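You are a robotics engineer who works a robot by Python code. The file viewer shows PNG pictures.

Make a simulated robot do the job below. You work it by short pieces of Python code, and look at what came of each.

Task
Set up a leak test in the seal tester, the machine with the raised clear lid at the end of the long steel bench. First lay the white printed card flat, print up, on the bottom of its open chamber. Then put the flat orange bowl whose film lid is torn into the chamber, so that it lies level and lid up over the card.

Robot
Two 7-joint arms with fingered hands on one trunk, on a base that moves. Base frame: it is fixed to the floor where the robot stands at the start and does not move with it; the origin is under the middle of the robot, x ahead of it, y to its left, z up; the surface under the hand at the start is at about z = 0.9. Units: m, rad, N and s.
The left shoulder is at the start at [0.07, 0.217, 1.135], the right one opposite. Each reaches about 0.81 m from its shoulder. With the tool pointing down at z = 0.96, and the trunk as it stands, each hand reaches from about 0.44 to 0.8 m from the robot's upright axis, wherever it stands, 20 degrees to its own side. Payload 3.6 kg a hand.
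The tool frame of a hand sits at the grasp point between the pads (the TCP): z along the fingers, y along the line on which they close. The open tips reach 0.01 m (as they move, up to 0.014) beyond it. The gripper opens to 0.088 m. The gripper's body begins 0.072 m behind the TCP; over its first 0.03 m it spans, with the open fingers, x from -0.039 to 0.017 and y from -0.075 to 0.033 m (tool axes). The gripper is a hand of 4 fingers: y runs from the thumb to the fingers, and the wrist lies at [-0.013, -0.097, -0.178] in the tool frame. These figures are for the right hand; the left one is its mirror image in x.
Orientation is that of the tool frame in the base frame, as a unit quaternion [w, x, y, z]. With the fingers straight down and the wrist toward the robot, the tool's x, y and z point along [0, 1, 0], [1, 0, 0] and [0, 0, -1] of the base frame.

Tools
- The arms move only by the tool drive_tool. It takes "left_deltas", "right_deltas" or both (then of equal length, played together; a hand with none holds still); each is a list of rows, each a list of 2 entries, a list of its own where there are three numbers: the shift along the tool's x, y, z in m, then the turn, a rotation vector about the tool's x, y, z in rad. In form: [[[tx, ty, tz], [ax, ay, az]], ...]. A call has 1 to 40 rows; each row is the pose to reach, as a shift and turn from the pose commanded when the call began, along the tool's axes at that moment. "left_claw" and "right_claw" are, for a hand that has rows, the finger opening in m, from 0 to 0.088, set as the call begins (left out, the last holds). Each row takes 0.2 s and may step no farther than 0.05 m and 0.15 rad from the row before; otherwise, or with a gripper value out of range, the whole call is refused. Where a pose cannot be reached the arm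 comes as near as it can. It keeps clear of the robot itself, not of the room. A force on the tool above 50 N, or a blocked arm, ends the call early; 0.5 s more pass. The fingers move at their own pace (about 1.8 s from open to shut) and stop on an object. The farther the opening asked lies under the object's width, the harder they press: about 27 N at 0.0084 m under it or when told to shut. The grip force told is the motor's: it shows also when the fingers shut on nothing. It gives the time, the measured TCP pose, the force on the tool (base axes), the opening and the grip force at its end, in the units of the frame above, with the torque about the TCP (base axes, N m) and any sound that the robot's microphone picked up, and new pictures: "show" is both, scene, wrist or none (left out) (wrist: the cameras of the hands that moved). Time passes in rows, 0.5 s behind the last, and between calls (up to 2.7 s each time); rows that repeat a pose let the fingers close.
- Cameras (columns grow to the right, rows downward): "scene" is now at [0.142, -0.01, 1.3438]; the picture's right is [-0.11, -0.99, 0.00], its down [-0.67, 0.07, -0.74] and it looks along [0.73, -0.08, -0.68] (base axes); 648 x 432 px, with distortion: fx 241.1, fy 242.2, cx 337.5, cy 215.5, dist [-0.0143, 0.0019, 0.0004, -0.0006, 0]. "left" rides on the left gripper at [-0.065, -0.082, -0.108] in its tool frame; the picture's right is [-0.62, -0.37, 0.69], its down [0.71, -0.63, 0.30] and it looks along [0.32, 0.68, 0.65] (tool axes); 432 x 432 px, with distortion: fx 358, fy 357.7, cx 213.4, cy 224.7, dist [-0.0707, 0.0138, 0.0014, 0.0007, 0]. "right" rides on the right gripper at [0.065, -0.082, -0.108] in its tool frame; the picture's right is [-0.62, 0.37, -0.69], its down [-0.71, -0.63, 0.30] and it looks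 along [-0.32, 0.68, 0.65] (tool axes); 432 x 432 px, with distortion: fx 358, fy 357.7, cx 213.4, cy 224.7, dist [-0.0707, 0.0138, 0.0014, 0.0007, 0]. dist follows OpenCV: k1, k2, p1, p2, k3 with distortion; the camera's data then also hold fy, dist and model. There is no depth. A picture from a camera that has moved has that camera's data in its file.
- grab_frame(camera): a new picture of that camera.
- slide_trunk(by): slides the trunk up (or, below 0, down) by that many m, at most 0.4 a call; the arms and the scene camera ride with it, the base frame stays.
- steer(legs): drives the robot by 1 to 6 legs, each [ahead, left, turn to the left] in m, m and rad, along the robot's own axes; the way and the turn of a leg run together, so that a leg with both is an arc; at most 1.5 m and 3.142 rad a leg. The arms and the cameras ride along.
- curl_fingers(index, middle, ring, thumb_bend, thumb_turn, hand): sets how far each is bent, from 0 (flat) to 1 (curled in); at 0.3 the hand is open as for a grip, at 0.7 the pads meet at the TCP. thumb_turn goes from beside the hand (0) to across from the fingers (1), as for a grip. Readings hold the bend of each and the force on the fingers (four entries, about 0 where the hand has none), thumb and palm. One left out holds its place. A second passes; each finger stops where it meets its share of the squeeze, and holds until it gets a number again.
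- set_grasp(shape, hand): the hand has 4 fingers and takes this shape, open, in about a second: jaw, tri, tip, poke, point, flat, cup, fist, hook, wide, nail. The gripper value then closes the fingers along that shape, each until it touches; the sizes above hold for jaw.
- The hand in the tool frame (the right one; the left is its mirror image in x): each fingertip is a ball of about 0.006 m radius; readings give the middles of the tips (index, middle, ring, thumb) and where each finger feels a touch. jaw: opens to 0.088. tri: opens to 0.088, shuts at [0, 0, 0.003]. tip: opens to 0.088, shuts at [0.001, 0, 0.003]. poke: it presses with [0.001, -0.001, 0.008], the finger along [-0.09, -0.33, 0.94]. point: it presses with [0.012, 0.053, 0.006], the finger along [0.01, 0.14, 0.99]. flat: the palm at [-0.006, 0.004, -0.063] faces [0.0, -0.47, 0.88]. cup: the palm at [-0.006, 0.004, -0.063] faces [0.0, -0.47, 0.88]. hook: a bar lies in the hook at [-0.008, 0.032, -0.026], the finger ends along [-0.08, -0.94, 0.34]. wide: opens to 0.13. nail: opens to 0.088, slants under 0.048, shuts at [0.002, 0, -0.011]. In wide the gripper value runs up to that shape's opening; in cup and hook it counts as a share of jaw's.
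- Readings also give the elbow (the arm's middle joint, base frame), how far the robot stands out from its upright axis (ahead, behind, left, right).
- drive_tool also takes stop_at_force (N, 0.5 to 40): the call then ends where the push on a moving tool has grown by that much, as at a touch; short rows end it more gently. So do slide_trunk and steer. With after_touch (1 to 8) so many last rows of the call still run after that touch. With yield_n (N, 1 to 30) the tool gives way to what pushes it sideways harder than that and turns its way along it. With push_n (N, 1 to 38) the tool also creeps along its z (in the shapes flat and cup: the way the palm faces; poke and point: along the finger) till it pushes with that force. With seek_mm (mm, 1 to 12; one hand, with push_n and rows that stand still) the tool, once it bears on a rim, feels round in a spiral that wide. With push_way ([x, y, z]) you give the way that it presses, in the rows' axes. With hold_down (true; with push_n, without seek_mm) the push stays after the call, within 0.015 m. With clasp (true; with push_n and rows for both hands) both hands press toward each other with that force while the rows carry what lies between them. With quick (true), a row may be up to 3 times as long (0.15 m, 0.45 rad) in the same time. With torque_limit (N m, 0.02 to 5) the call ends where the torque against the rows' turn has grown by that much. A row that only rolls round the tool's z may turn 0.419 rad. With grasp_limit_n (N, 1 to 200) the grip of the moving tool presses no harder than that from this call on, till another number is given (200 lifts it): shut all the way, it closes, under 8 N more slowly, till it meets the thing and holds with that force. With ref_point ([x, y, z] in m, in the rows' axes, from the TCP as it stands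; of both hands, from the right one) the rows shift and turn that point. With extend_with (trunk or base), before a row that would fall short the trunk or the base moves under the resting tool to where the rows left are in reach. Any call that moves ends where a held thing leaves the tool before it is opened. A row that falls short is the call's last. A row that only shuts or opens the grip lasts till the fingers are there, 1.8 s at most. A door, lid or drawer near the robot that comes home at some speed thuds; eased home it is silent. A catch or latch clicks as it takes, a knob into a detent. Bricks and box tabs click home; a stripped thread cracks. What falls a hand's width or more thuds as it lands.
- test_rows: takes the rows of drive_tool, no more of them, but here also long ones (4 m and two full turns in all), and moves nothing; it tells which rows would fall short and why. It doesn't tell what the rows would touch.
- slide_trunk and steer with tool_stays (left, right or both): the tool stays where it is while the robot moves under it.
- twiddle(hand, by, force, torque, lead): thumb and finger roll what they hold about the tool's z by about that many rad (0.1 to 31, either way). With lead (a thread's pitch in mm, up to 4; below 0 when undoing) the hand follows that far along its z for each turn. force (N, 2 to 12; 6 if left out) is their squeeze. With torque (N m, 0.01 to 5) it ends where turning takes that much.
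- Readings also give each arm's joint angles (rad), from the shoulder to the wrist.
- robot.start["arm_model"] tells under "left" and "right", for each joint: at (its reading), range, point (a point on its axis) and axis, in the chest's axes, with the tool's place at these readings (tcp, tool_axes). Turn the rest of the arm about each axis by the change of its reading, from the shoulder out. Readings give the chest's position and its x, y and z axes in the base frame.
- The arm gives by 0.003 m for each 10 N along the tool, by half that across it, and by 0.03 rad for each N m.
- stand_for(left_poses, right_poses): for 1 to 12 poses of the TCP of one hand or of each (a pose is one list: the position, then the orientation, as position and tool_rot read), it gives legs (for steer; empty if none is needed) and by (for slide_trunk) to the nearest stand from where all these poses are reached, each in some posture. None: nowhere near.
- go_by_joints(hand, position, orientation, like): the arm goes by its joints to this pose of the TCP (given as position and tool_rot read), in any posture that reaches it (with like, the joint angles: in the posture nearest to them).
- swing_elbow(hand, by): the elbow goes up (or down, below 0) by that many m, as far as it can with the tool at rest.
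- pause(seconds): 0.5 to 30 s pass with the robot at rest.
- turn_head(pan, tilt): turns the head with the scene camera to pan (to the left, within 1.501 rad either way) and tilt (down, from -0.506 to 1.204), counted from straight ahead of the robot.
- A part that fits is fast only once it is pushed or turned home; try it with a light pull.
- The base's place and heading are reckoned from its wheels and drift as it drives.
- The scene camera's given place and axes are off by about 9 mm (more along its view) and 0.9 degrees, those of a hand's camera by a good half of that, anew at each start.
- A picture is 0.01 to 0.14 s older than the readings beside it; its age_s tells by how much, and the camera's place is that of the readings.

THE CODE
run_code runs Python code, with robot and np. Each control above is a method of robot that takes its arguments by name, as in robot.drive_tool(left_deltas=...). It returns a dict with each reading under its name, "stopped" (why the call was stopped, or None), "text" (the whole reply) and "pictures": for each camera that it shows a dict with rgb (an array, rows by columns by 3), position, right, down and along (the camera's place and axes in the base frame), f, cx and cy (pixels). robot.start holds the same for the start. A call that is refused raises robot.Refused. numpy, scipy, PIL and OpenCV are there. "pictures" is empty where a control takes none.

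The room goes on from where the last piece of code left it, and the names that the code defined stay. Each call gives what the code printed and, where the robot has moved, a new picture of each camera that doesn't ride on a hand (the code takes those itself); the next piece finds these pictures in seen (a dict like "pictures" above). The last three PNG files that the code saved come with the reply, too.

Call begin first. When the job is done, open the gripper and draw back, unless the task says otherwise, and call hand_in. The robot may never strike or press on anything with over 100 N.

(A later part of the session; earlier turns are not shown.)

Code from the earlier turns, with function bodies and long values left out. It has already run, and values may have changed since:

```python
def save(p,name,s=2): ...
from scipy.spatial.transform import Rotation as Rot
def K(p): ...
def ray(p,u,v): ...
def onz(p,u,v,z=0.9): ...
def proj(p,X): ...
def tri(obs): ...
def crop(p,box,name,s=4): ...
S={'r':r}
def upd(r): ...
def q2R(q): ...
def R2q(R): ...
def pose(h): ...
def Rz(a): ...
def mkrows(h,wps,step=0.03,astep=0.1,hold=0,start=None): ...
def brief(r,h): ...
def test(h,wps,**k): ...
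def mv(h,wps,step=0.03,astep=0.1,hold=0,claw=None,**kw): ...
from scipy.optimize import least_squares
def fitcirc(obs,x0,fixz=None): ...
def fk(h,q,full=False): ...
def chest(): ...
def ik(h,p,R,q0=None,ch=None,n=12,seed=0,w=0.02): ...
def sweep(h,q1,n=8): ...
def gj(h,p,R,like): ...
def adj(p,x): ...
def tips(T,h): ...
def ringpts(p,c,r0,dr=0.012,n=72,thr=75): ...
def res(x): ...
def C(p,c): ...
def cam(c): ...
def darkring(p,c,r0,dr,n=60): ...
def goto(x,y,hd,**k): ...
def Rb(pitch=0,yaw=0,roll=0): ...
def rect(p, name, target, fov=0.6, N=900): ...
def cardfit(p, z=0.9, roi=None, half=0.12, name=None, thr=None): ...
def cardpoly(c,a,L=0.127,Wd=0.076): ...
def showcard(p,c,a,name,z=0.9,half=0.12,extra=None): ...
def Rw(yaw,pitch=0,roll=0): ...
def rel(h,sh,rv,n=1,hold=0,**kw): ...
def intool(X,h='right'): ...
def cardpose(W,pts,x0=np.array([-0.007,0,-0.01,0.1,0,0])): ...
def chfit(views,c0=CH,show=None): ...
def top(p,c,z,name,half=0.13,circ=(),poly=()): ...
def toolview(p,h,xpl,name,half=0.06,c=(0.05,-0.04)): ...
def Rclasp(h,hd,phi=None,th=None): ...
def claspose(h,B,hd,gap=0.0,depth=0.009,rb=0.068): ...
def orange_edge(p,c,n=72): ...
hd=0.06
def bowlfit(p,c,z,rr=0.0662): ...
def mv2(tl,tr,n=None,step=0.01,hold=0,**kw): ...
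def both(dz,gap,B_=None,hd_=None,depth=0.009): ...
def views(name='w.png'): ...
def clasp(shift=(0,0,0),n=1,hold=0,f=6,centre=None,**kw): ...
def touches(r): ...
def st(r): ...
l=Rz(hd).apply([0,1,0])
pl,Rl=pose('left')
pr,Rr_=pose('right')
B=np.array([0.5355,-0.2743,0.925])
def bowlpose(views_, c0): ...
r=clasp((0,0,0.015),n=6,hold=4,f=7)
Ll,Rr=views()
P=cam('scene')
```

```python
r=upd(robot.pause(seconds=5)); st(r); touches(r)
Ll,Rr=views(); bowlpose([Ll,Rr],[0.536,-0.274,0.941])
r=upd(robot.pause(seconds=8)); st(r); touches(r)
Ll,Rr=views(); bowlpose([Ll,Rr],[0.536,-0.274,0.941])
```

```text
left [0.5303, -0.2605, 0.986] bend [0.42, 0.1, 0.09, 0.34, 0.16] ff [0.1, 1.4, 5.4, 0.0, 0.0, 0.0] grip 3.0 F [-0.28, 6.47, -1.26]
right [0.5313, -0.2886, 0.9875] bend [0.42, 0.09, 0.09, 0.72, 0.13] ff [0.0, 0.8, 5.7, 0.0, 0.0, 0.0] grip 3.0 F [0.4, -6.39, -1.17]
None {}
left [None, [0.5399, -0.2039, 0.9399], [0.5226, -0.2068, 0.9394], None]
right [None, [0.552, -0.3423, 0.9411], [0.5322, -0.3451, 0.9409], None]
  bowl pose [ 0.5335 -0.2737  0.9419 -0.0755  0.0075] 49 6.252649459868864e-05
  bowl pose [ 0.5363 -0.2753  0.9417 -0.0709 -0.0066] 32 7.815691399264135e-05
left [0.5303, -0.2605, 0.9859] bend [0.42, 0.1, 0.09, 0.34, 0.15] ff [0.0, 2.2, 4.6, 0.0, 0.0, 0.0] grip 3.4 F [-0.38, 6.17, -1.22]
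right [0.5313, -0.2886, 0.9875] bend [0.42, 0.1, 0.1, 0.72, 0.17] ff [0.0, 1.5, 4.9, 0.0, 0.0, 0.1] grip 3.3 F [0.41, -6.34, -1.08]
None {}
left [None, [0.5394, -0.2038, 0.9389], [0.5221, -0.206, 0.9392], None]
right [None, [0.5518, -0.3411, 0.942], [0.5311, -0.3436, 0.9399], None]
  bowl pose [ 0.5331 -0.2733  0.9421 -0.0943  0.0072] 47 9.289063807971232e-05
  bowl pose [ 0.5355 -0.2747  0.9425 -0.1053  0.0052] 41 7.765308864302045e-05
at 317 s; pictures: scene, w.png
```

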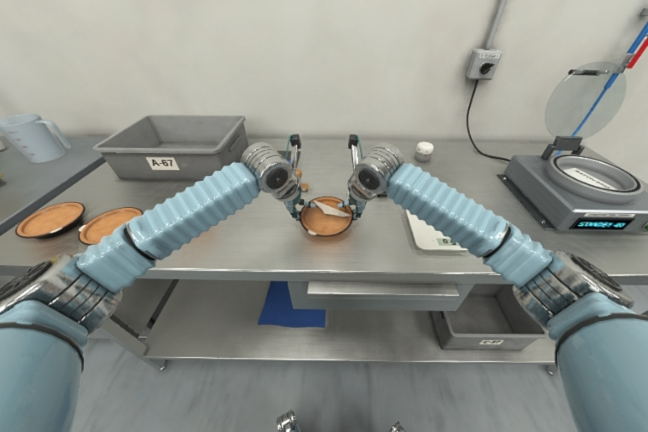

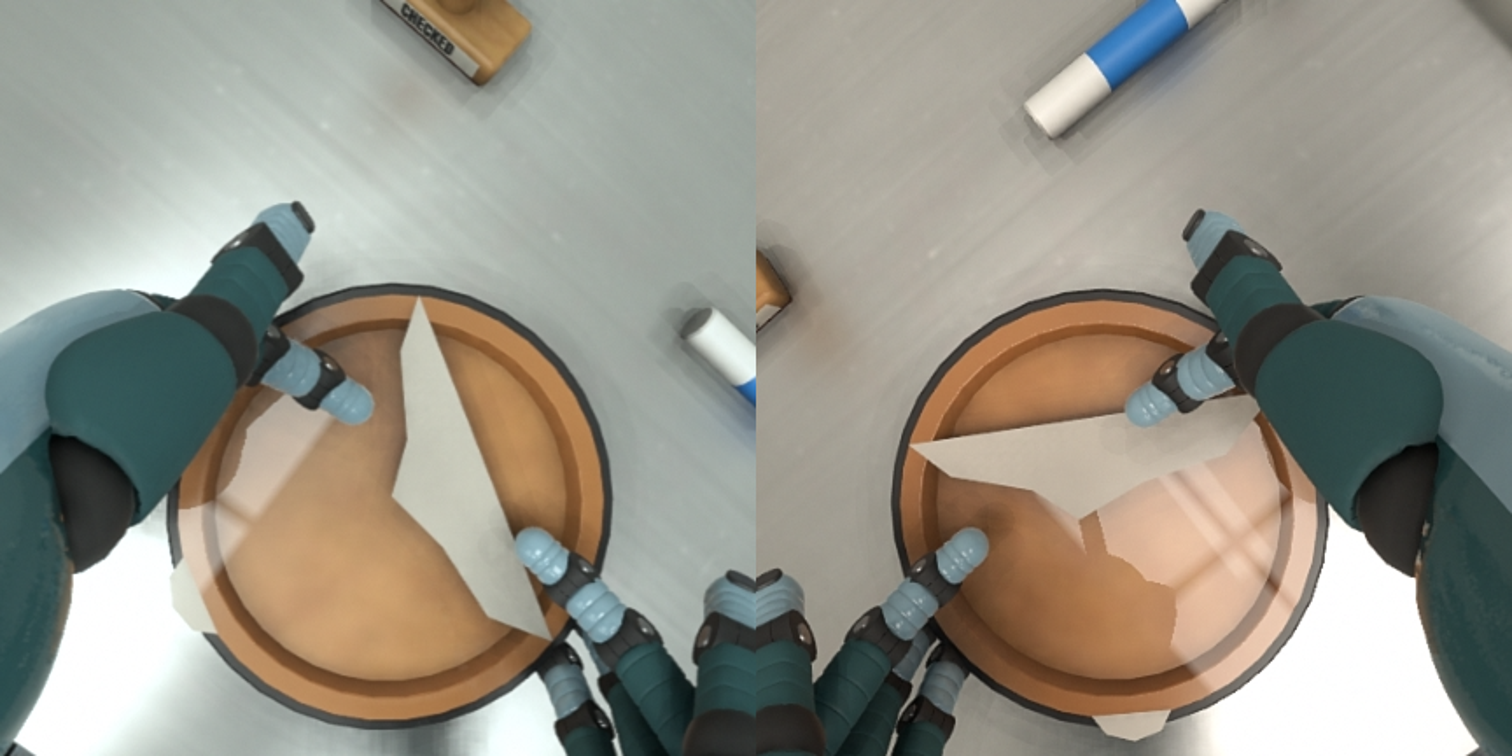

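```python
r=upd(robot.slide_trunk(by=0.13)); st(r); touches(r); print(r['time'])
Ll,Rr=views(); bp=bowlpose([Ll,Rr],[0.535,-0.274,1.072])
```

```text
left [0.5307, -0.2615, 1.1156] bend [0.42, 0.1, 0.09, 0.34, 0.15] ff [0.1, 1.8, 5.0, 0.0, 0.0, 0.0] grip 3.6 F [-0.1, 6.6, -2.3]
right [0.5331, -0.2897, 1.1164] bend [0.42, 0.1, 0.1, 0.72, 0.17] ff [0.0, 1.0, 5.8, 0.0, 0.0, 0.0] grip 4.0 F [1.2, -6.1, -1.1]
None {}
left [None, [0.5393, -0.204, 1.0696], [0.5226, -0.2071, 1.0691], None]
right [None, [0.5532, -0.3415, 1.0725], [0.5331, -0.3446, 1.0698], None]
318.7
  bowl pose [ 0.534  -0.274   1.0696 -0.0976  0.0044] 44 7.446953373520249e-05
  bowl pose [ 0.537  -0.2741  1.0722 -0.0917  0.0091] 41 9.611820800731197e-05
at 319 s; pictures: scene, w.png
```

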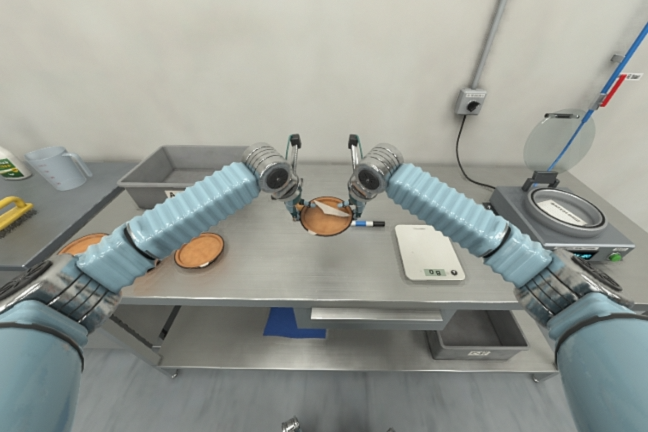

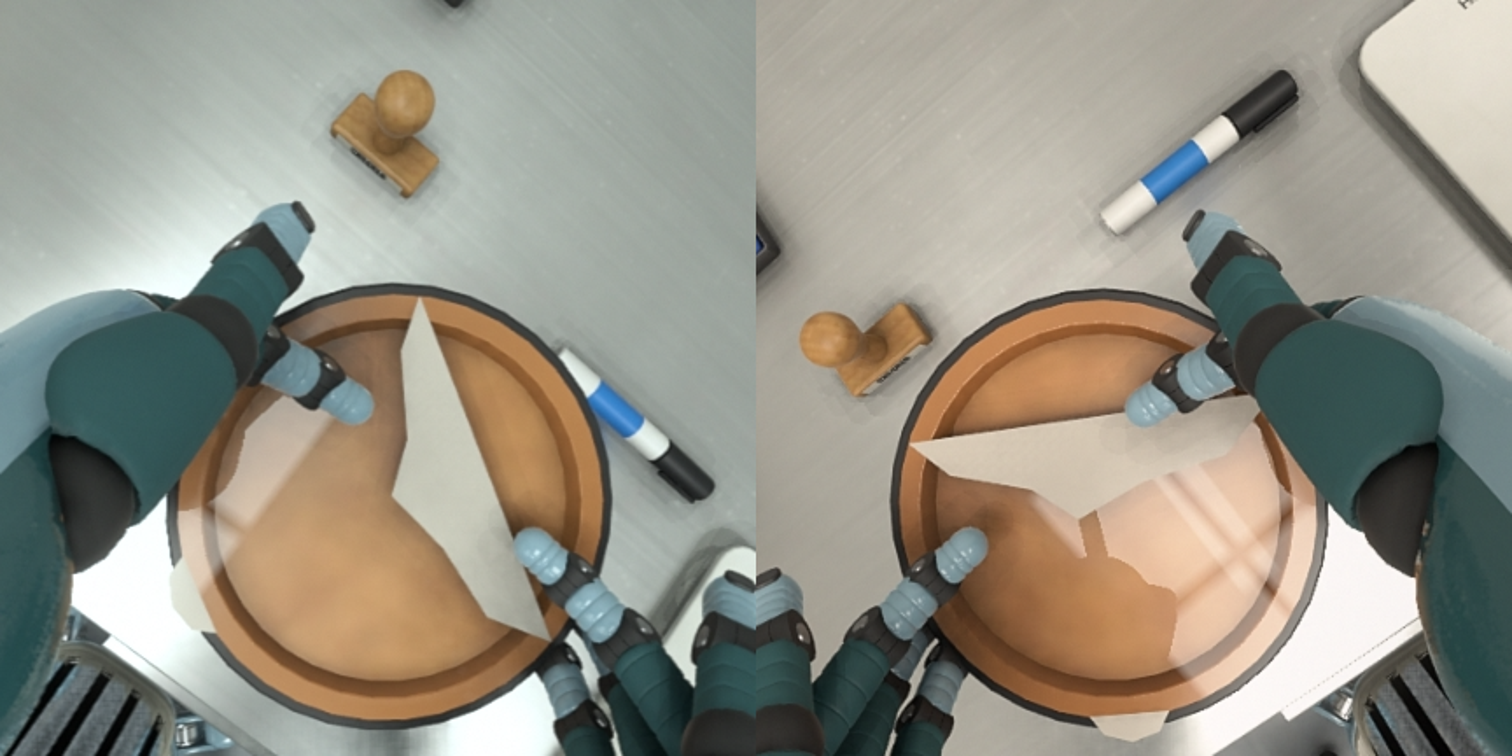

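```python
def bowlnow():
    pl,Rl=pose('left'); pr,Rr_=pose('right'); return pr+Rr_.apply(BREL)
BREL=intool(np.mean([b[:3] for b in bp],0))
r=upd(robot.steer(legs=[[0.04,-0.772,0]])); st(r); touches(r); print(r['time'],r['robot x, y, heading'],bowlnow())
Ll,Rr=views(); bp=bowlpose([Ll,Rr],bowlnow())
P=cam('scene'); crop(P,(248,100,428,280),'s.png',5)
```

```text
left [0.6175, -1.0122, 1.1167] bend [0.42, 0.11, 0.08, 0.34, 0.15] ff [0.0, 1.5, 5.1, 0.1, 0.0, 0.0] grip 3.9 F [-0.7, 5.8, -0.3]
right [0.6178, -1.0408, 1.1185] bend [0.42, 0.1, 0.1, 0.72, 0.18] ff [0.1, 1.1, 5.4, 0.0, 0.0, 0.1] grip 3.3 F [0.6, -6.5, -0.9]
None {}
left [None, [0.6234, -0.9552, 1.0725], [0.6093, -0.957, 1.0698], None]
right [None, [0.6378, -1.0933, 1.0746], [0.6184, -1.0964, 1.0721], None]
341.6 [0.0081, -1.0887, 0.065] [ 0.6201 -1.0249  1.073 ]
  bowl pose [ 0.62   -1.0222  1.0731 -0.1428  0.0015] 41 8.86139191794838e-05
  bowl pose [ 0.626  -1.026   1.0735 -0.1531 -0.0051] 23 5.772248201281471e-05
at 343 s; pictures: scene, w.png, s.png
```

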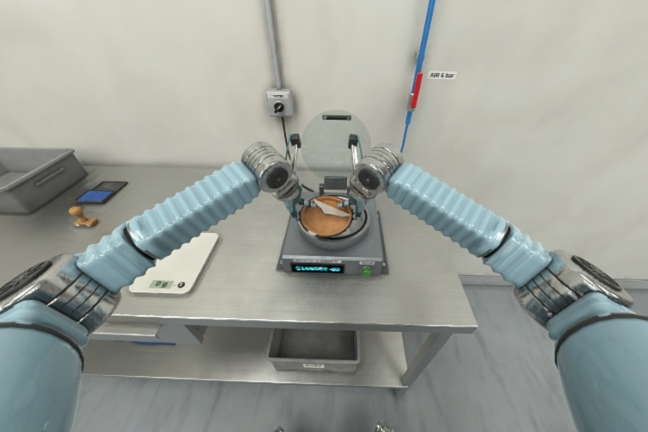

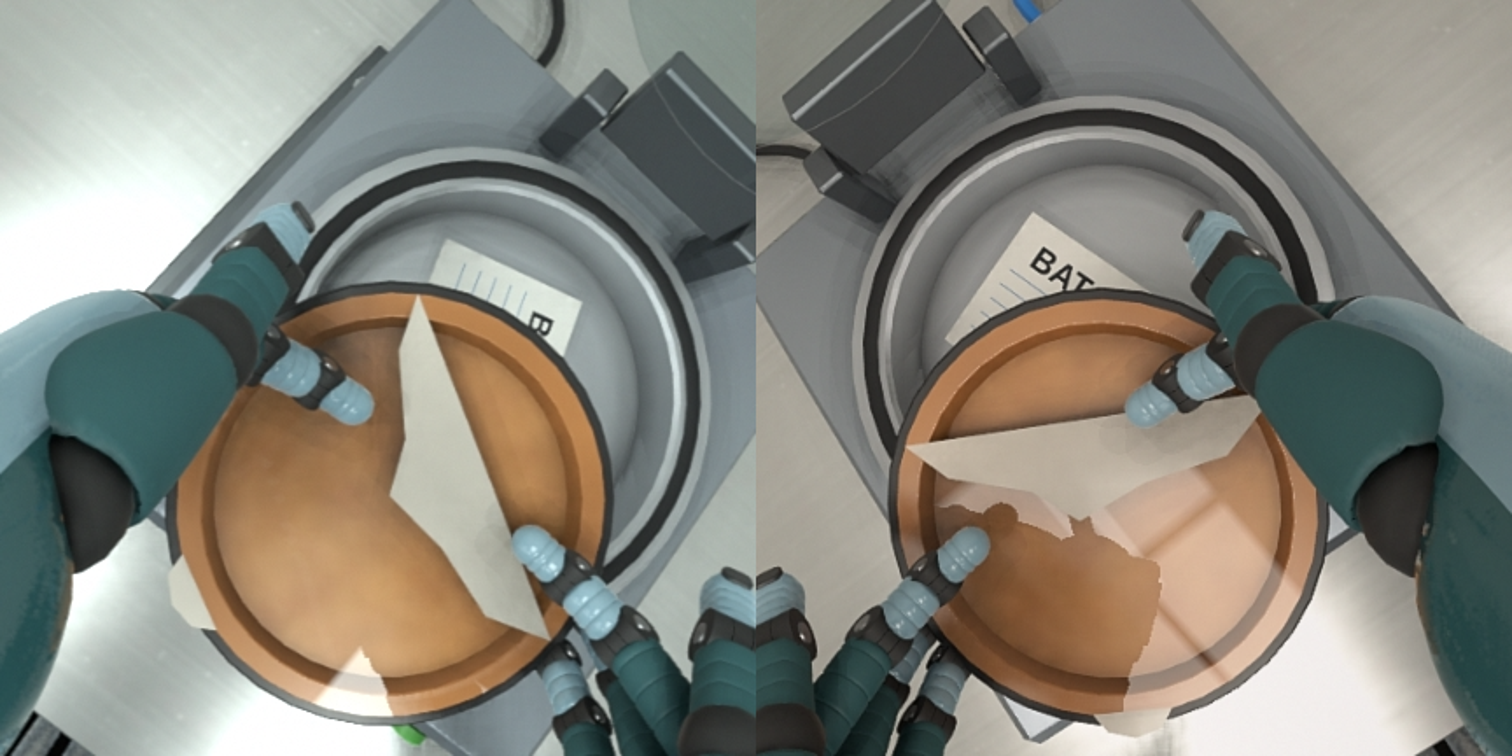

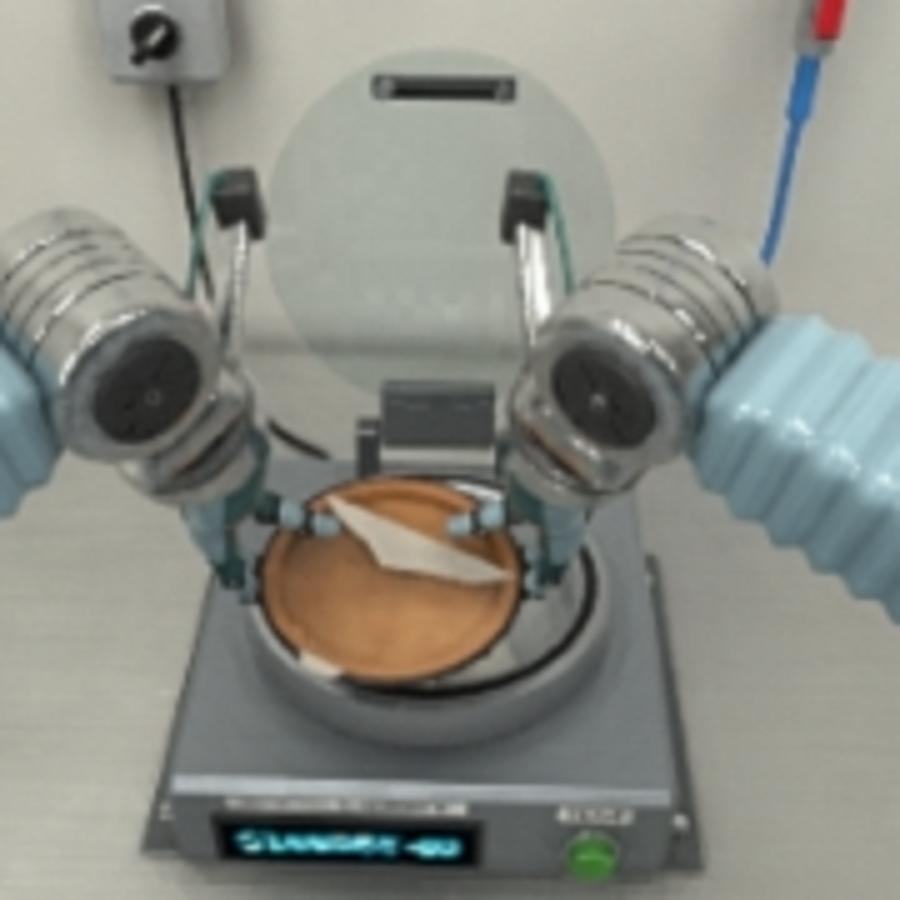

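```python
cL=chfit([(Ll,0.012,90)],[0.69,-1.047]); cR=chfit([(Rr,0.012,90)],[0.69,-1.047])
print('rel L',cL-bp[0][:2],'rel R',cR-bp[1][:2])
dxy=((cL-bp[0][:2])+(cR-bp[1][:2]))/2; print(dxy)
def rows2(shift,rot,n,hold=0):
    out={}
    for h in ['left','right']:
        p0,R0=pose(h); sh=R0.inv().apply(np.array(shift,float)); rv=R0.inv().apply(np.array(rot,float))
        out[h]=[[(sh*i/n).tolist(),(rv*i/n).tolist()] for i in range(1,n+1)]; out[h]+=[out[h][-1]]*hold
    return dict(left_deltas=out['left'],right_deltas=out['right'])
hd=S['r']['robot x, y, heading'][2]; l=Rz(hd).apply([0,1,0])
Bc=bowlnow(); Rq=Rot.from_rotvec(0.12*l)
for h in ['left','right']:
    p,R=pose(h); print(ik(h,Bc+np.r_[dxy,-0.01]+Rq.apply(p-Bc),Rq*R,q0=S['r'][h+'_joint angles']), S['r'][h+'_joint angles'])
```

```text
chamber [ 0.6903 -1.0375] 27 5.981829222813373e-05
chamber [ 0.6951 -1.0411] 46 0.00021513645525789854
rel L [ 0.0704 -0.0153] rel R [ 0.0691 -0.0152]
[ 0.0698 -0.0152]
[(np.float64(0.7011277599639585), array([ 1.3665,  0.2997, -1.2224,  0.9926,  1.2704, -1.2408,  2.1581]), array([ 0.324 , -0.7975,  1.2418]))] [1.194, 0.606, -1.122, 1.609, 1.08, -1.274, 2.409]
[(np.float64(0.6809623731573868), array([ 1.373 ,  0.2795, -1.2282,  0.984 ,  1.2713, -1.2374,  2.1599]), array([ 0.3611, -1.3364,  1.243 ]))] [1.182, 0.459, -1.105, 1.546, 0.991, -1.314, 2.449]
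at 343 s; pictures: none, as the robot has not moved
```

```python
r=upd(robot.drive_tool(**rows2(np.r_[dxy,0],0.12*l,14,2),clasp=True,push_n=7,ref_point=[float(x) for x in BREL])); st(r); touches(r); print(r['time'],bowlnow())
Ll,Rr=views(); bp=bowlpose([Ll,Rr],bowlnow())
cL=chfit([(Ll,0.008,90)],cL); cR=chfit([(Rr,0.008,90)],cR)
print('rel L',cL-bp[0][:2],'rel R',cR-bp[1][:2])
print(tips(r,'left'),tips(r,'right'))
P=cam('scene'); crop(P,(248,100,428,280),'s.png',5)
```

```text
left [0.6947, -1.0266, 1.117] bend [0.42, 0.1, 0.07, 0.34, 0.12] ff [0.1, 1.3, 6.1, 0.1, 0.0, 0.0] grip 4.0 F [-0.35, 6.42, -1.37]
right [0.6937, -1.0546, 1.1171] bend [0.42, 0.11, 0.1, 0.72, 0.18] ff [0.1, 1.0, 6.4, 0.1, 0.0, 0.0] grip 3.6 F [0.49, -6.87, -1.02]
None {}
left [None, [0.6962, -0.9686, 1.0708], [0.6802, -0.9711, 1.0713], None]
right [None, [0.7095, -1.1079, 1.0728], [0.6883, -1.11, 1.072], None]
346.3 [ 0.6905 -1.0392  1.0715]
  bowl pose [ 0.693  -1.0382  1.0728 -0.0343  0.0146] 45 0.00010096609699261627
  bowl pose [ 0.6942 -1.039   1.0748 -0.027   0.0185] 47 6.979354796704529e-05
chamber [ 0.6922 -1.0383] 27 0.0004868222969948294
chamber [ 0.6938 -1.0395] 34 0.0004098363017211032
rel L [-0.0008 -0.0001] rel R [-0.0005 -0.0006]
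[[ 0.7093 -1.0056  1.0889]
 [ 0.6999 -0.9719  1.0595]
 [ 0.684  -0.9722  1.0593]
 [ 0.727  -0.9632  1.1157]] [[ 0.711  -1.0732  1.0898]
 [ 0.7137 -1.1038  1.0611]
 [ 0.6945 -1.1078  1.0604]
 [ 0.7358 -1.1123  1.1158]]
at 346 s; pictures: scene, w.png, s.png
```

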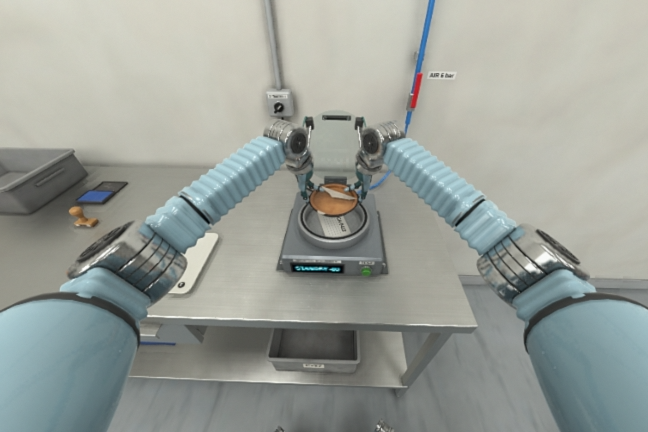

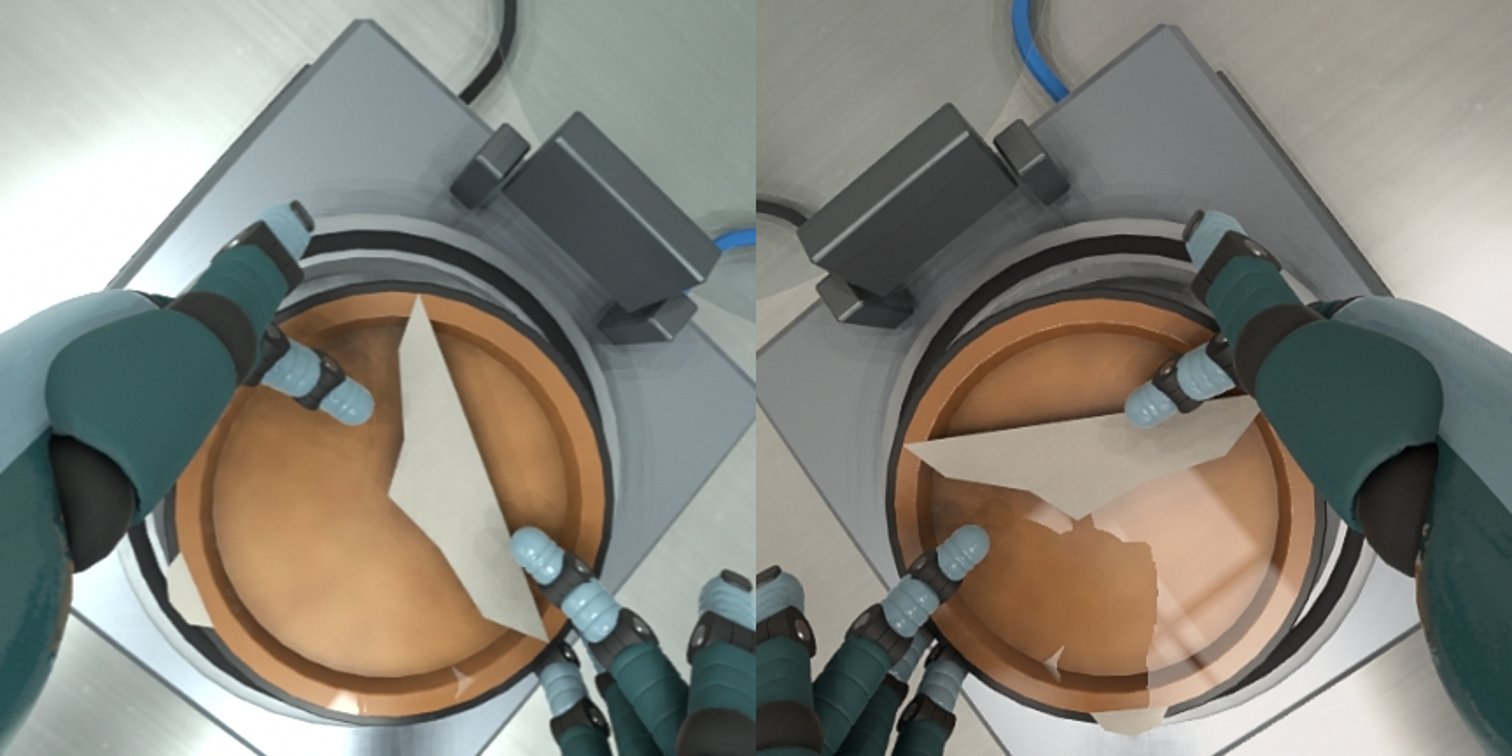

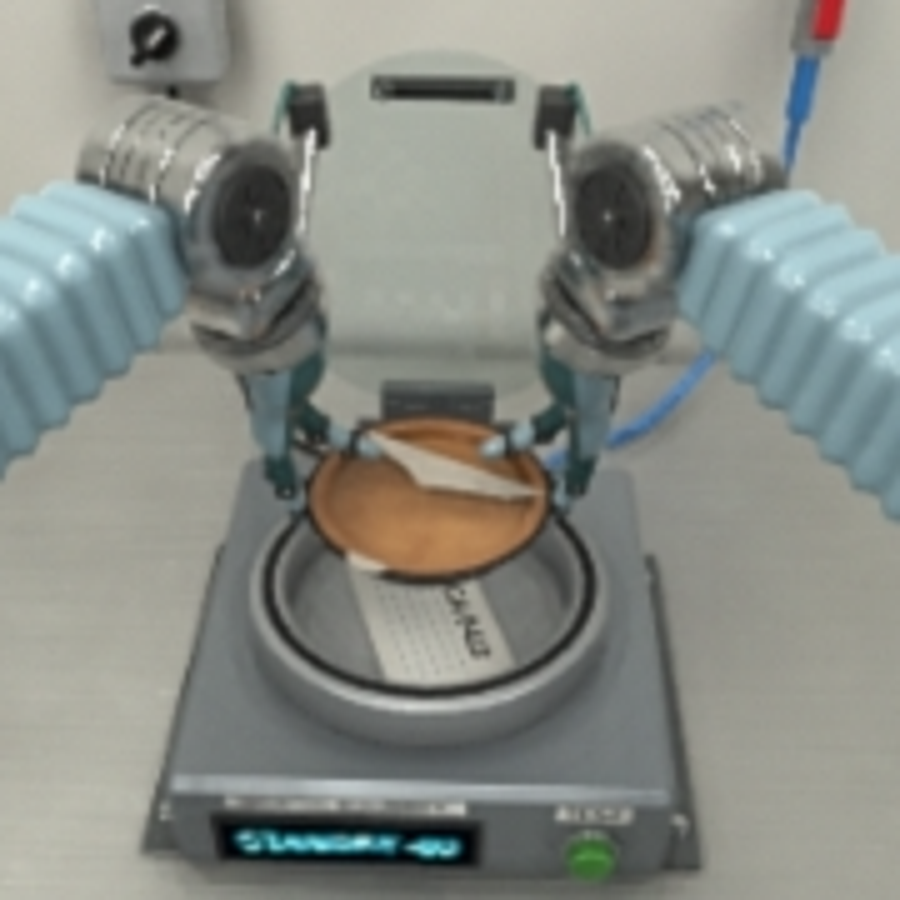

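```python
BREL=intool(np.mean([b[:3] for b in bp],0))
r=upd(robot.slide_trunk(by=-0.045)); st(r); touches(r); print(r['time'],bowlnow())
Ll,Rr=views(); bp=bowlpose([Ll,Rr],bowlnow())
cL=chfit([(Ll,0.008,90)],cL); cR=chfit([(Rr,0.008,90)],cR)
print('rel L',cL-bp[0][:2],'rel R',cR-bp[1][:2])
print(tips(r,'left'),tips(r,'right'))
P=cam('scene'); crop(P,(268,150,408,280),'s.png',7)
```

```text
left [0.6935, -1.0269, 1.0735] bend [0.42, 0.1, 0.07, 0.34, 0.12] ff [0.0, 1.4, 5.9, 0.1, 0.0, 0.0] grip 3.3 F [-1.3, 7.3, -1.1]
right [0.695, -1.0546, 1.0738] bend [0.42, 0.11, 0.1, 0.72, 0.18] ff [0.0, 1.0, 6.4, 0.0, 0.1, 0.0] grip 4.1 F [0.6, -6.9, -0.8]
None {}
left [None, [0.6953, -0.9692, 1.0269], [0.6793, -0.9711, 1.0282], None]
right [None, [0.7117, -1.1077, 1.0291], [0.69, -1.1107, 1.0289], None]
347.6 [ 0.695  -1.0386  1.0305]
  bowl pose [ 0.6904 -1.0382  1.0297 -0.0349  0.0142] 49 9.109990758809916e-05
  bowl pose [ 0.6925 -1.0394  1.0306 -0.0344  0.0047] 43 0.00010254240751932098
chamber [ 0.6911 -1.0392] 37 9.246279323513185e-05
chamber [ 0.6936 -1.0398] 37 0.00014026571141113886
rel L [ 0.0008 -0.0011] rel R [ 0.0011 -0.0005]
[[ 0.7082 -1.0059  1.0455]
 [ 0.6989 -0.9722  1.016 ]
 [ 0.683  -0.9724  1.0158]
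 [ 0.7258 -0.9636  1.0723]] [[ 0.7124 -1.0732  1.0465]
 [ 0.715  -1.1038  1.0178]
 [ 0.6958 -1.1078  1.017 ]
 [ 0.737  -1.1123  1.0726]]
at 348 s; pictures: scene, w.png, s.png
```

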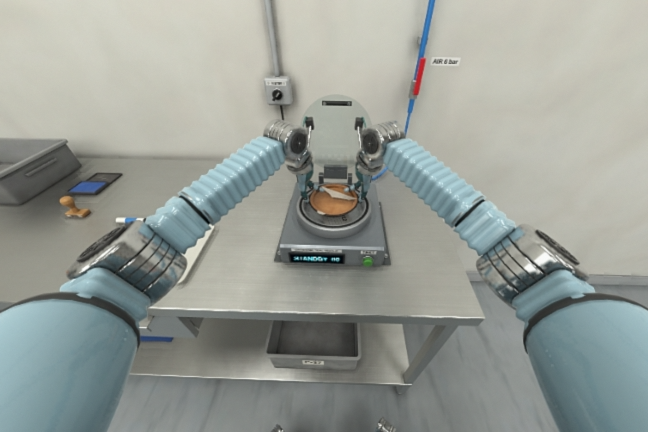

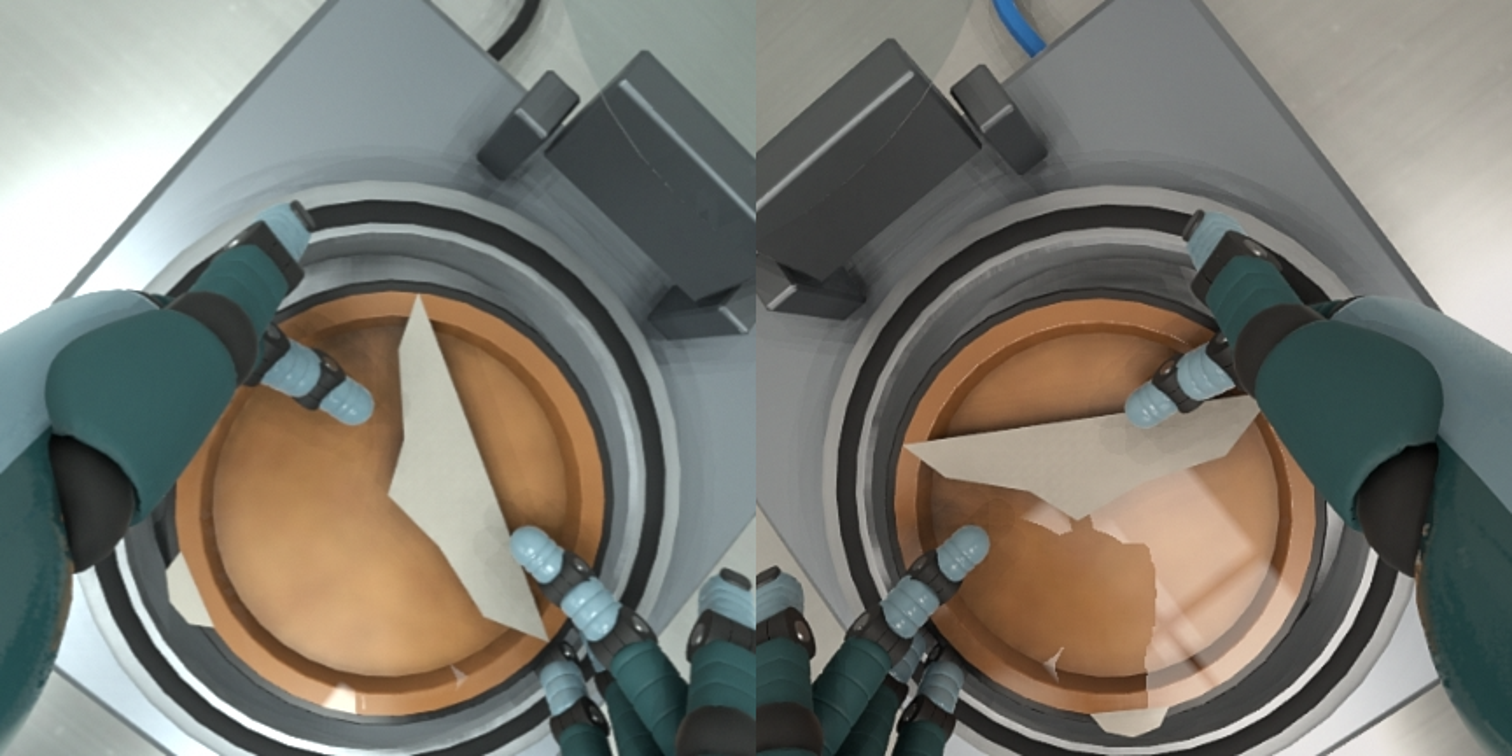

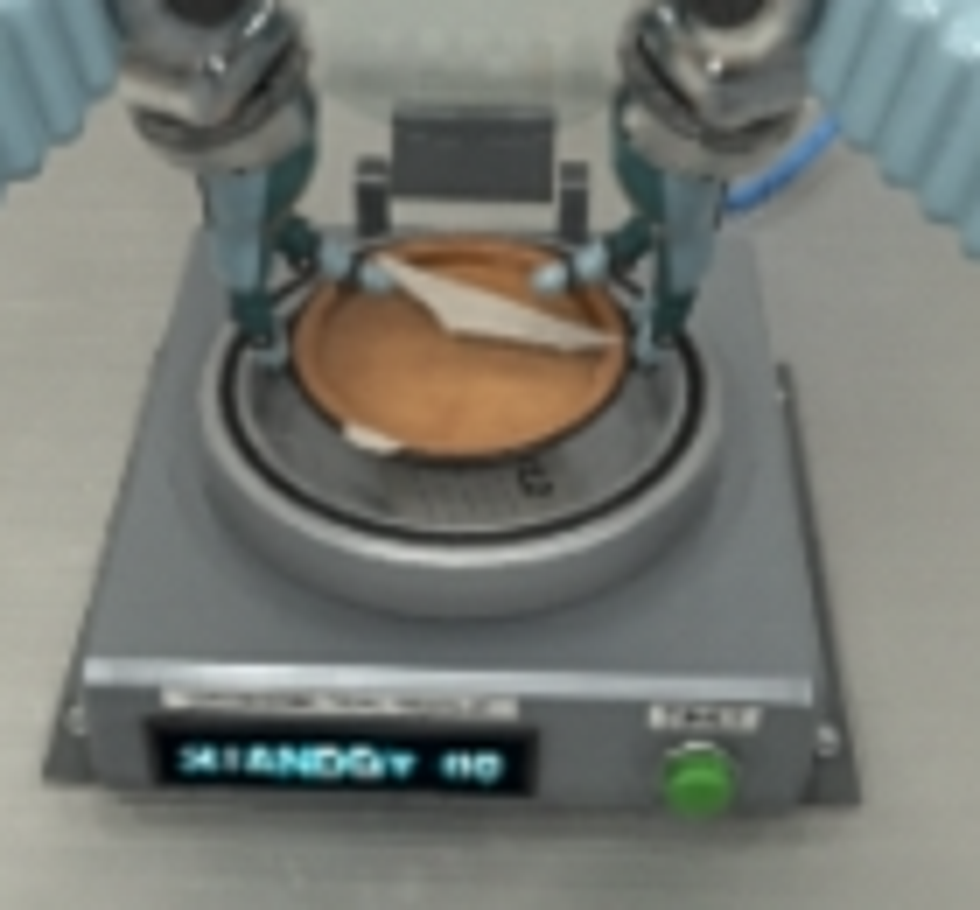

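```python
r=upd(robot.slide_trunk(by=-0.016,stop_at_force=3)); st(r); touches(r); print(r['time'],bowlnow())
if r['stopped'] is None:
    r=upd(robot.slide_trunk(by=-0.009,stop_at_force=2.5)); st(r); touches(r); print(r['time'],bowlnow())
r=upd(robot.pause(seconds=1.0)); st(r)
Ll,Rr=views(); bp=bowlpose([Ll,Rr],bowlnow())
cL=chfit([(Ll,0.008,90)],cL); cR=chfit([(Rr,0.008,90)],cR)
print('rel L',cL-bp[0][:2],'rel R',cR-bp[1][:2])
print(tips(r,'left'),tips(r,'right'))
P=cam('scene'); crop(P,(268,150,408,280),'s.png',7)
```

```text
left [0.6943, -1.0263, 1.0562] bend [0.42, 0.12, 0.09, 0.34, 0.16] ff [0.1, 2.1, 6.0, 0.0, 0.1, 0.1] grip 4.2 F [-0.6, 8.0, -1.2]
right [0.6957, -1.0551, 1.0555] bend [0.42, 0.11, 0.09, 0.72, 0.18] ff [0.1, 2.4, 5.5, 0.0, 0.0, 0.0] grip 3.3 F [0.4, -7.6, -1.4]
None {}
left [None, [0.6968, -0.9699, 1.0115], [0.6815, -0.9721, 1.0111], None]
right [None, [0.7097, -1.1094, 1.0113], [0.6908, -1.1109, 1.0103], None]
349.1 [ 0.6957 -1.0392  1.0121]
left [0.6934, -1.0265, 1.0475] bend [0.42, 0.12, 0.1, 0.34, 0.16] ff [0.0, 1.6, 5.5, 0.0, 0.0, 0.1] grip 3.5 F [-0.1, 7.2, 0.9]
right [0.6957, -1.055, 1.0483] bend [0.42, 0.11, 0.1, 0.72, 0.18] ff [0.1, 2.5, 4.7, 0.0, 0.0, 0.0] grip 3.8 F [1.2, -7.9, 1.1]
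None {}
left [None, [0.6961, -0.97, 1.0041], [0.679, -0.9733, 1.0053], None]
right [None, [0.7103, -1.109, 1.0067], [0.6912, -1.1109, 1.0053], None]
350.5 [ 0.6958 -1.0391  1.0049]
left [0.6935, -1.0264, 1.0474] bend [0.42, 0.12, 0.1, 0.34, 0.16] ff [0.1, 1.1, 5.8, 0.1, 0.1, 0.0] grip 3.5 F [-0.75, 7.68, 0.77]
right [0.6958, -1.055, 1.0481] bend [0.42, 0.11, 0.1, 0.72, 0.18] ff [0.0, 2.3, 4.4, 0.0, 0.1, 0.0] grip 3.7 F [0.94, -7.5, 1.01]
None {}
  bowl pose [ 0.6919 -1.0398  1.0075  0.0062  0.001 ] 45 7.195787350547378e-05
  bowl pose [ 0.6947 -1.0411  1.0074 -0.0082 -0.0118] 43 7.698197529104611e-05
chamber [ 0.6915 -1.0388] 47 0.0001541531244071831
chamber [ 0.6945 -1.0401] 46 0.00015069226793845009
rel L [-0.0004  0.001 ] rel R [-0.0002  0.0009]
[[ 0.7082 -1.0054  1.0194]
 [ 0.701  -0.9751  0.992 ]
 [ 0.6847 -0.9737  0.9902]
 [ 0.7255 -0.9633  1.047 ]] [[ 0.7132 -1.0737  1.0209]
 [ 0.7143 -1.1048  0.9926]
 [ 0.696  -1.1094  0.9919]
 [ 0.7377 -1.1128  1.0472]]
at 351 s; pictures: scene, w.png, s.png
```

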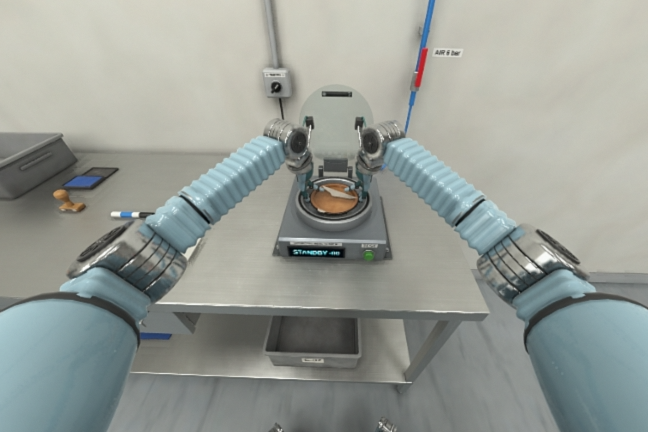

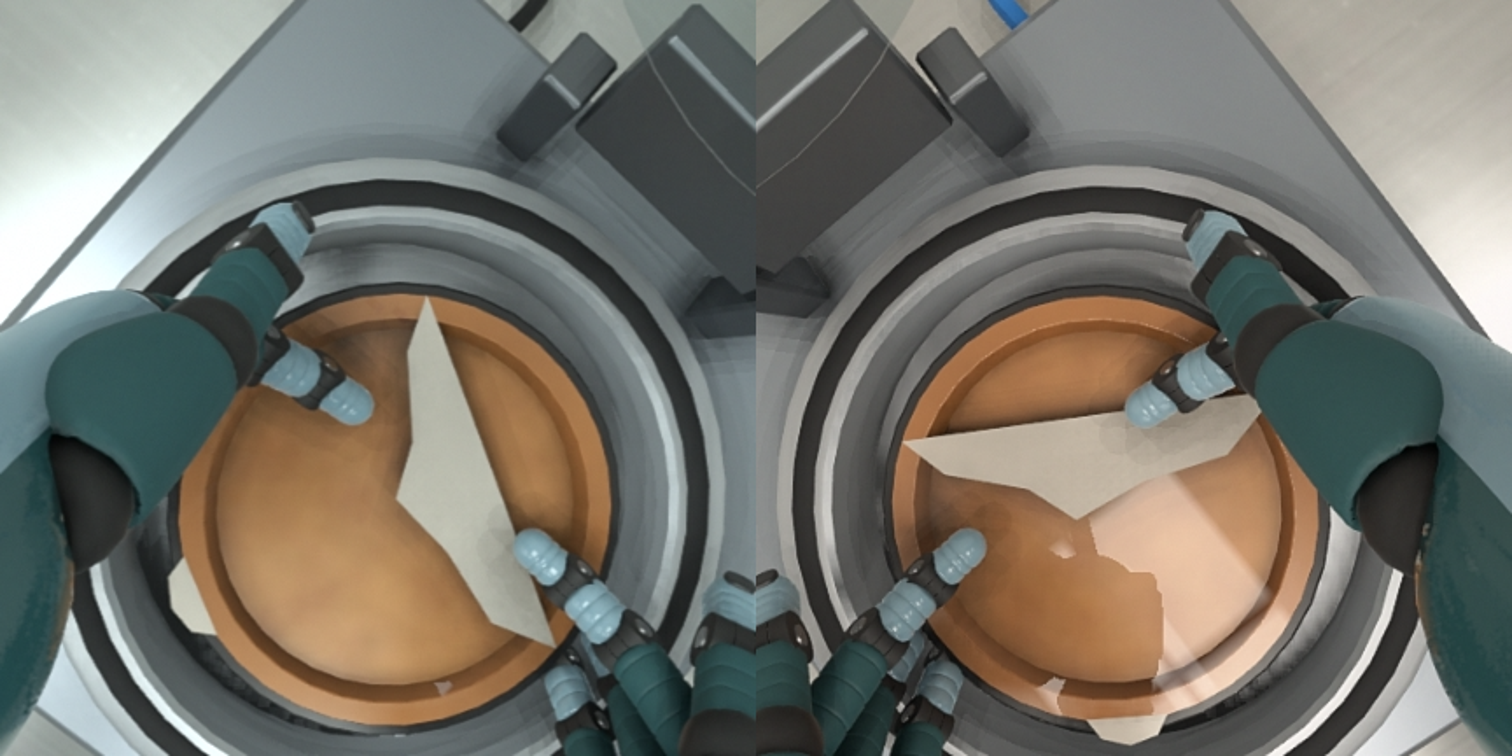

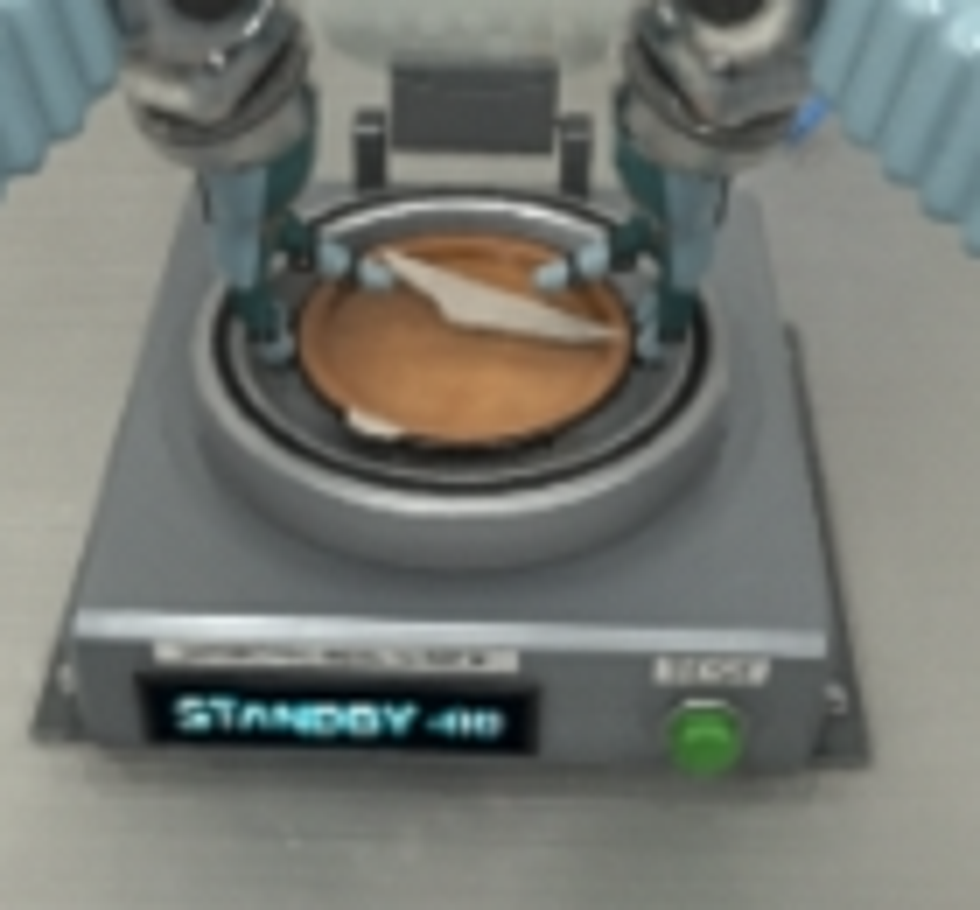

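```python
def spread(out,up,n=4,hold=2,**kw):
    rows={}
    for h,s in [('left',1),('right',-1)]:
        p0,R0=pose(h); sh=R0.inv().apply(s*out*l+np.array([0,0,up]))
        rows[h+'_deltas']=[[(sh*i/n).tolist(),[0,0,0]] for i in range(1,n+1)]; rows[h+'_deltas']+=[rows[h+'_deltas'][-1]]*hold
    r=upd(robot.drive_tool(**rows,**kw)); st(r); touches(r)
    for h in ['left','right']:
        t=tips(r,h)[1:3]; print(h,'tip r',np.hypot(*(t[:,:2]-CC).T),'z',t[:,2])
    return r
CC=np.array([0.6935,-1.0402])
r=spread(0.007,0.001,n=5)
```

```text
left [0.6925, -1.0225, 1.0486] bend [0.42, 0.14, 0.13, 0.34, 0.16] ff [0.0, 0.2, 3.1, 0.1, 0.0, 0.0] grip 1.9 F [-0.07, 3.27, -0.63]
right [0.6944, -1.0569, 1.0478] bend [0.42, 0.12, 0.12, 0.34, 0.18] ff [0.0, 0.9, 2.5, 0.0, 0.0, 0.1] grip 1.8 F [0.32, -3.05, -0.24]
None {}
left [None, None, [0.6798, -0.9721, 1.006], None]
right [None, [0.7078, -1.1083, 1.0042], [0.6894, -1.1111, 1.004], None]
left tip r [0.0657 0.0665] z [0.9915 0.9929]
right tip r [0.0669 0.0678] z [0.9913 0.9914]
at 353 s; pictures: scene
```

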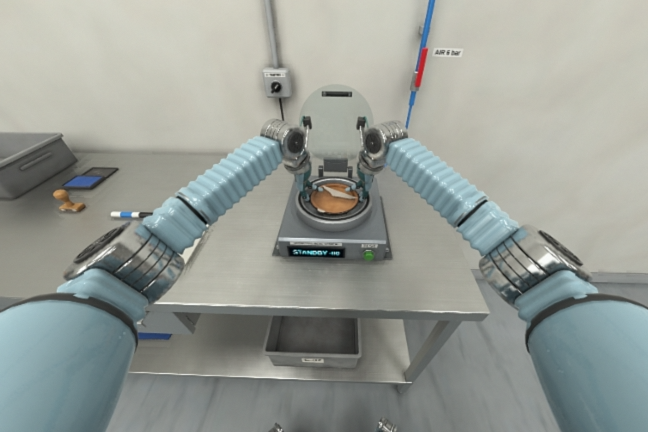

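```python
r=spread(0.005,0.0,n=4,hold=6)
```

```text
left [0.6921, -1.0187, 1.0484] bend [0.42, 0.16, 0.14, 0.34, 0.16] ff [0.1, 4.5, 1.6, 0.1, 0.0, 0.0] grip 3.0 F [0.27, -2.42, 0.18]
right [0.6944, -1.0609, 1.0486] bend [0.42, 0.15, 0.13, 0.34, 0.18] ff [0.0, 4.5, 0.9, 0.0, 0.0, 0.1] grip 2.7 F [0.35, 1.35, 0.0]
None {}
left [None, [0.6907, -0.9517, 1.0115], [0.6802, -0.9705, 1.0049], None]
right [None, [0.7044, -1.1259, 1.0102], [0.6881, -1.1115, 1.0044], None]
left tip r [0.065 0.067] z [0.9931 0.9934]
right tip r [0.0673 0.068 ] z [0.9928 0.9927]
at 356 s; pictures: scene
```

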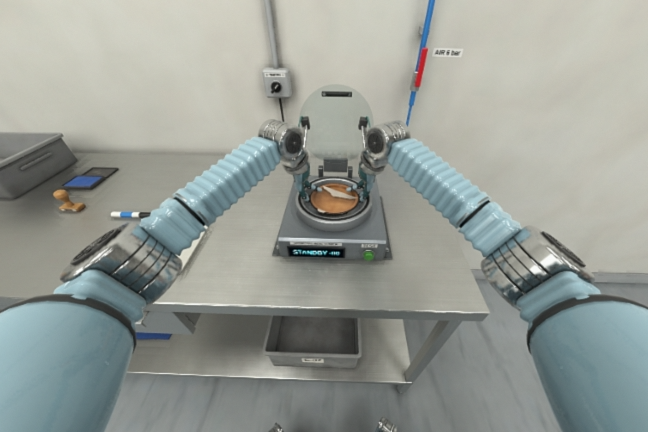

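```python
r=spread(-0.0025,0.0,n=2,hold=1)
for h in ['left','right']:
    b=S['r'][h+'_bend']
    r=upd(robot.curl_fingers(middle=b[1]-0.012,ring=b[2]-0.025,hand=h)); st(r); touches(r)
r=upd(robot.pause(seconds=1)); st(r); touches(r)
for h in ['left','right']:
    t=tips(r,h)[1:3]; print(h,'tip r',np.hypot(*(t[:,:2]-CC).T),'z',t[:,2])
Ll,Rr=views(); bp=bowlpose([Ll,Rr],np.r_[CC,1.0075])
```

```text
left [0.6925, -1.0209, 1.0484] bend [0.42, 0.15, 0.14, 0.34, 0.16] ff [0.0, 2.2, 2.5, 0.0, 0.0, 0.0] grip 2.8 F [-0.3, 0.8, 0.5]
right [0.6949, -1.0597, 1.0504] bend [0.42, 0.14, 0.13, 0.34, 0.18] ff [0.1, 2.4, 1.8, 0.1, 0.1, 0.0] grip 2.4 F [0.1, -1.0, 0.1]
None {}
left [None, [0.6894, -0.9523, 1.0116], [0.6808, -0.973, 1.005], None]
right [None, [0.7053, -1.1246, 1.0123], [0.6889, -1.1113, 1.0056], None]
left tip r [0.0653 0.065 ] z [0.9928 0.9936]
right tip r [0.0667 0.067 ] z [0.9952 0.9946]
left [0.6916, -1.0216, 1.0485] bend [0.42, 0.15, 0.07, 0.34, 0.14] ff [0.0, 3.1, 0.9, 0.0, 0.0, 0.0] grip 2.2 F [0.3, -1.02, 0.43]
right [0.6946, -1.0595, 1.0505] bend [0.42, 0.13, 0.14, 0.34, 0.18] ff [0.0, 0.8, 1.0, 0.0, 0.0, 0.0] grip 0.7 F [0.04, -0.82, -0.23]
None {}
left [None, [0.6893, -0.9523, 1.0099], [0.6788, -0.9724, 1.0046], None]
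right [None, [0.705, -1.1258, 1.0117], [0.6888, -1.1111, 1.0071], None]
left [0.6919, -1.0221, 1.0487] bend [0.42, 0.13, 0.06, 0.34, 0.16] ff [0.1, 3.0, 0.1, 0.1, 0.0, 0.1] grip 1.7 F [-0.05, -1.87, 1.0]
right [0.6944, -1.0592, 1.0499] bend [0.42, 0.13, 0.11, 0.72, 0.17] ff [0.1, 3.0, 0.1, 0.0, 0.0, 0.0] grip 1.7 F [-0.03, 1.4, 0.34]
None {}
left [None, [0.6883, -0.9548, 1.0088], None, None]
right [None, [0.7041, -1.1258, 1.0117], None, None]
left [0.6921, -1.0211, 1.0481] bend [0.42, 0.13, 0.07, 0.34, 0.16] ff [0.0, 1.0, 0.0, 0.0, 0.0, 0.1] grip 0.5 F [0.12, -0.73, 0.44]
right [0.6954, -1.0604, 1.0496] bend [0.42, 0.11, 0.13, 0.34, 0.18] ff [0.0, 0.7, 0.0, 0.1, 0.0, 0.0] grip 0.6 F [-0.26, 2.16, 0.74]
None {}
left [None, [0.6905, -0.9587, 1.0069], None, None]
right [None, [0.7039, -1.1283, 1.0127], None, None]
left tip r [0.0668 0.0721] z [0.9915 0.9913]
right tip r [0.0709 0.07  ] z [0.992  0.9935]
  bowl pose [ 0.6923 -1.0394  1.0073  0.004   0.0101] 51 6.920147070464677e-05
  bowl pose [ 0.6953 -1.0405  1.008   0.0011 -0.0081] 42 7.294594405288929e-05
at 360 s; pictures: scene, w.png
```

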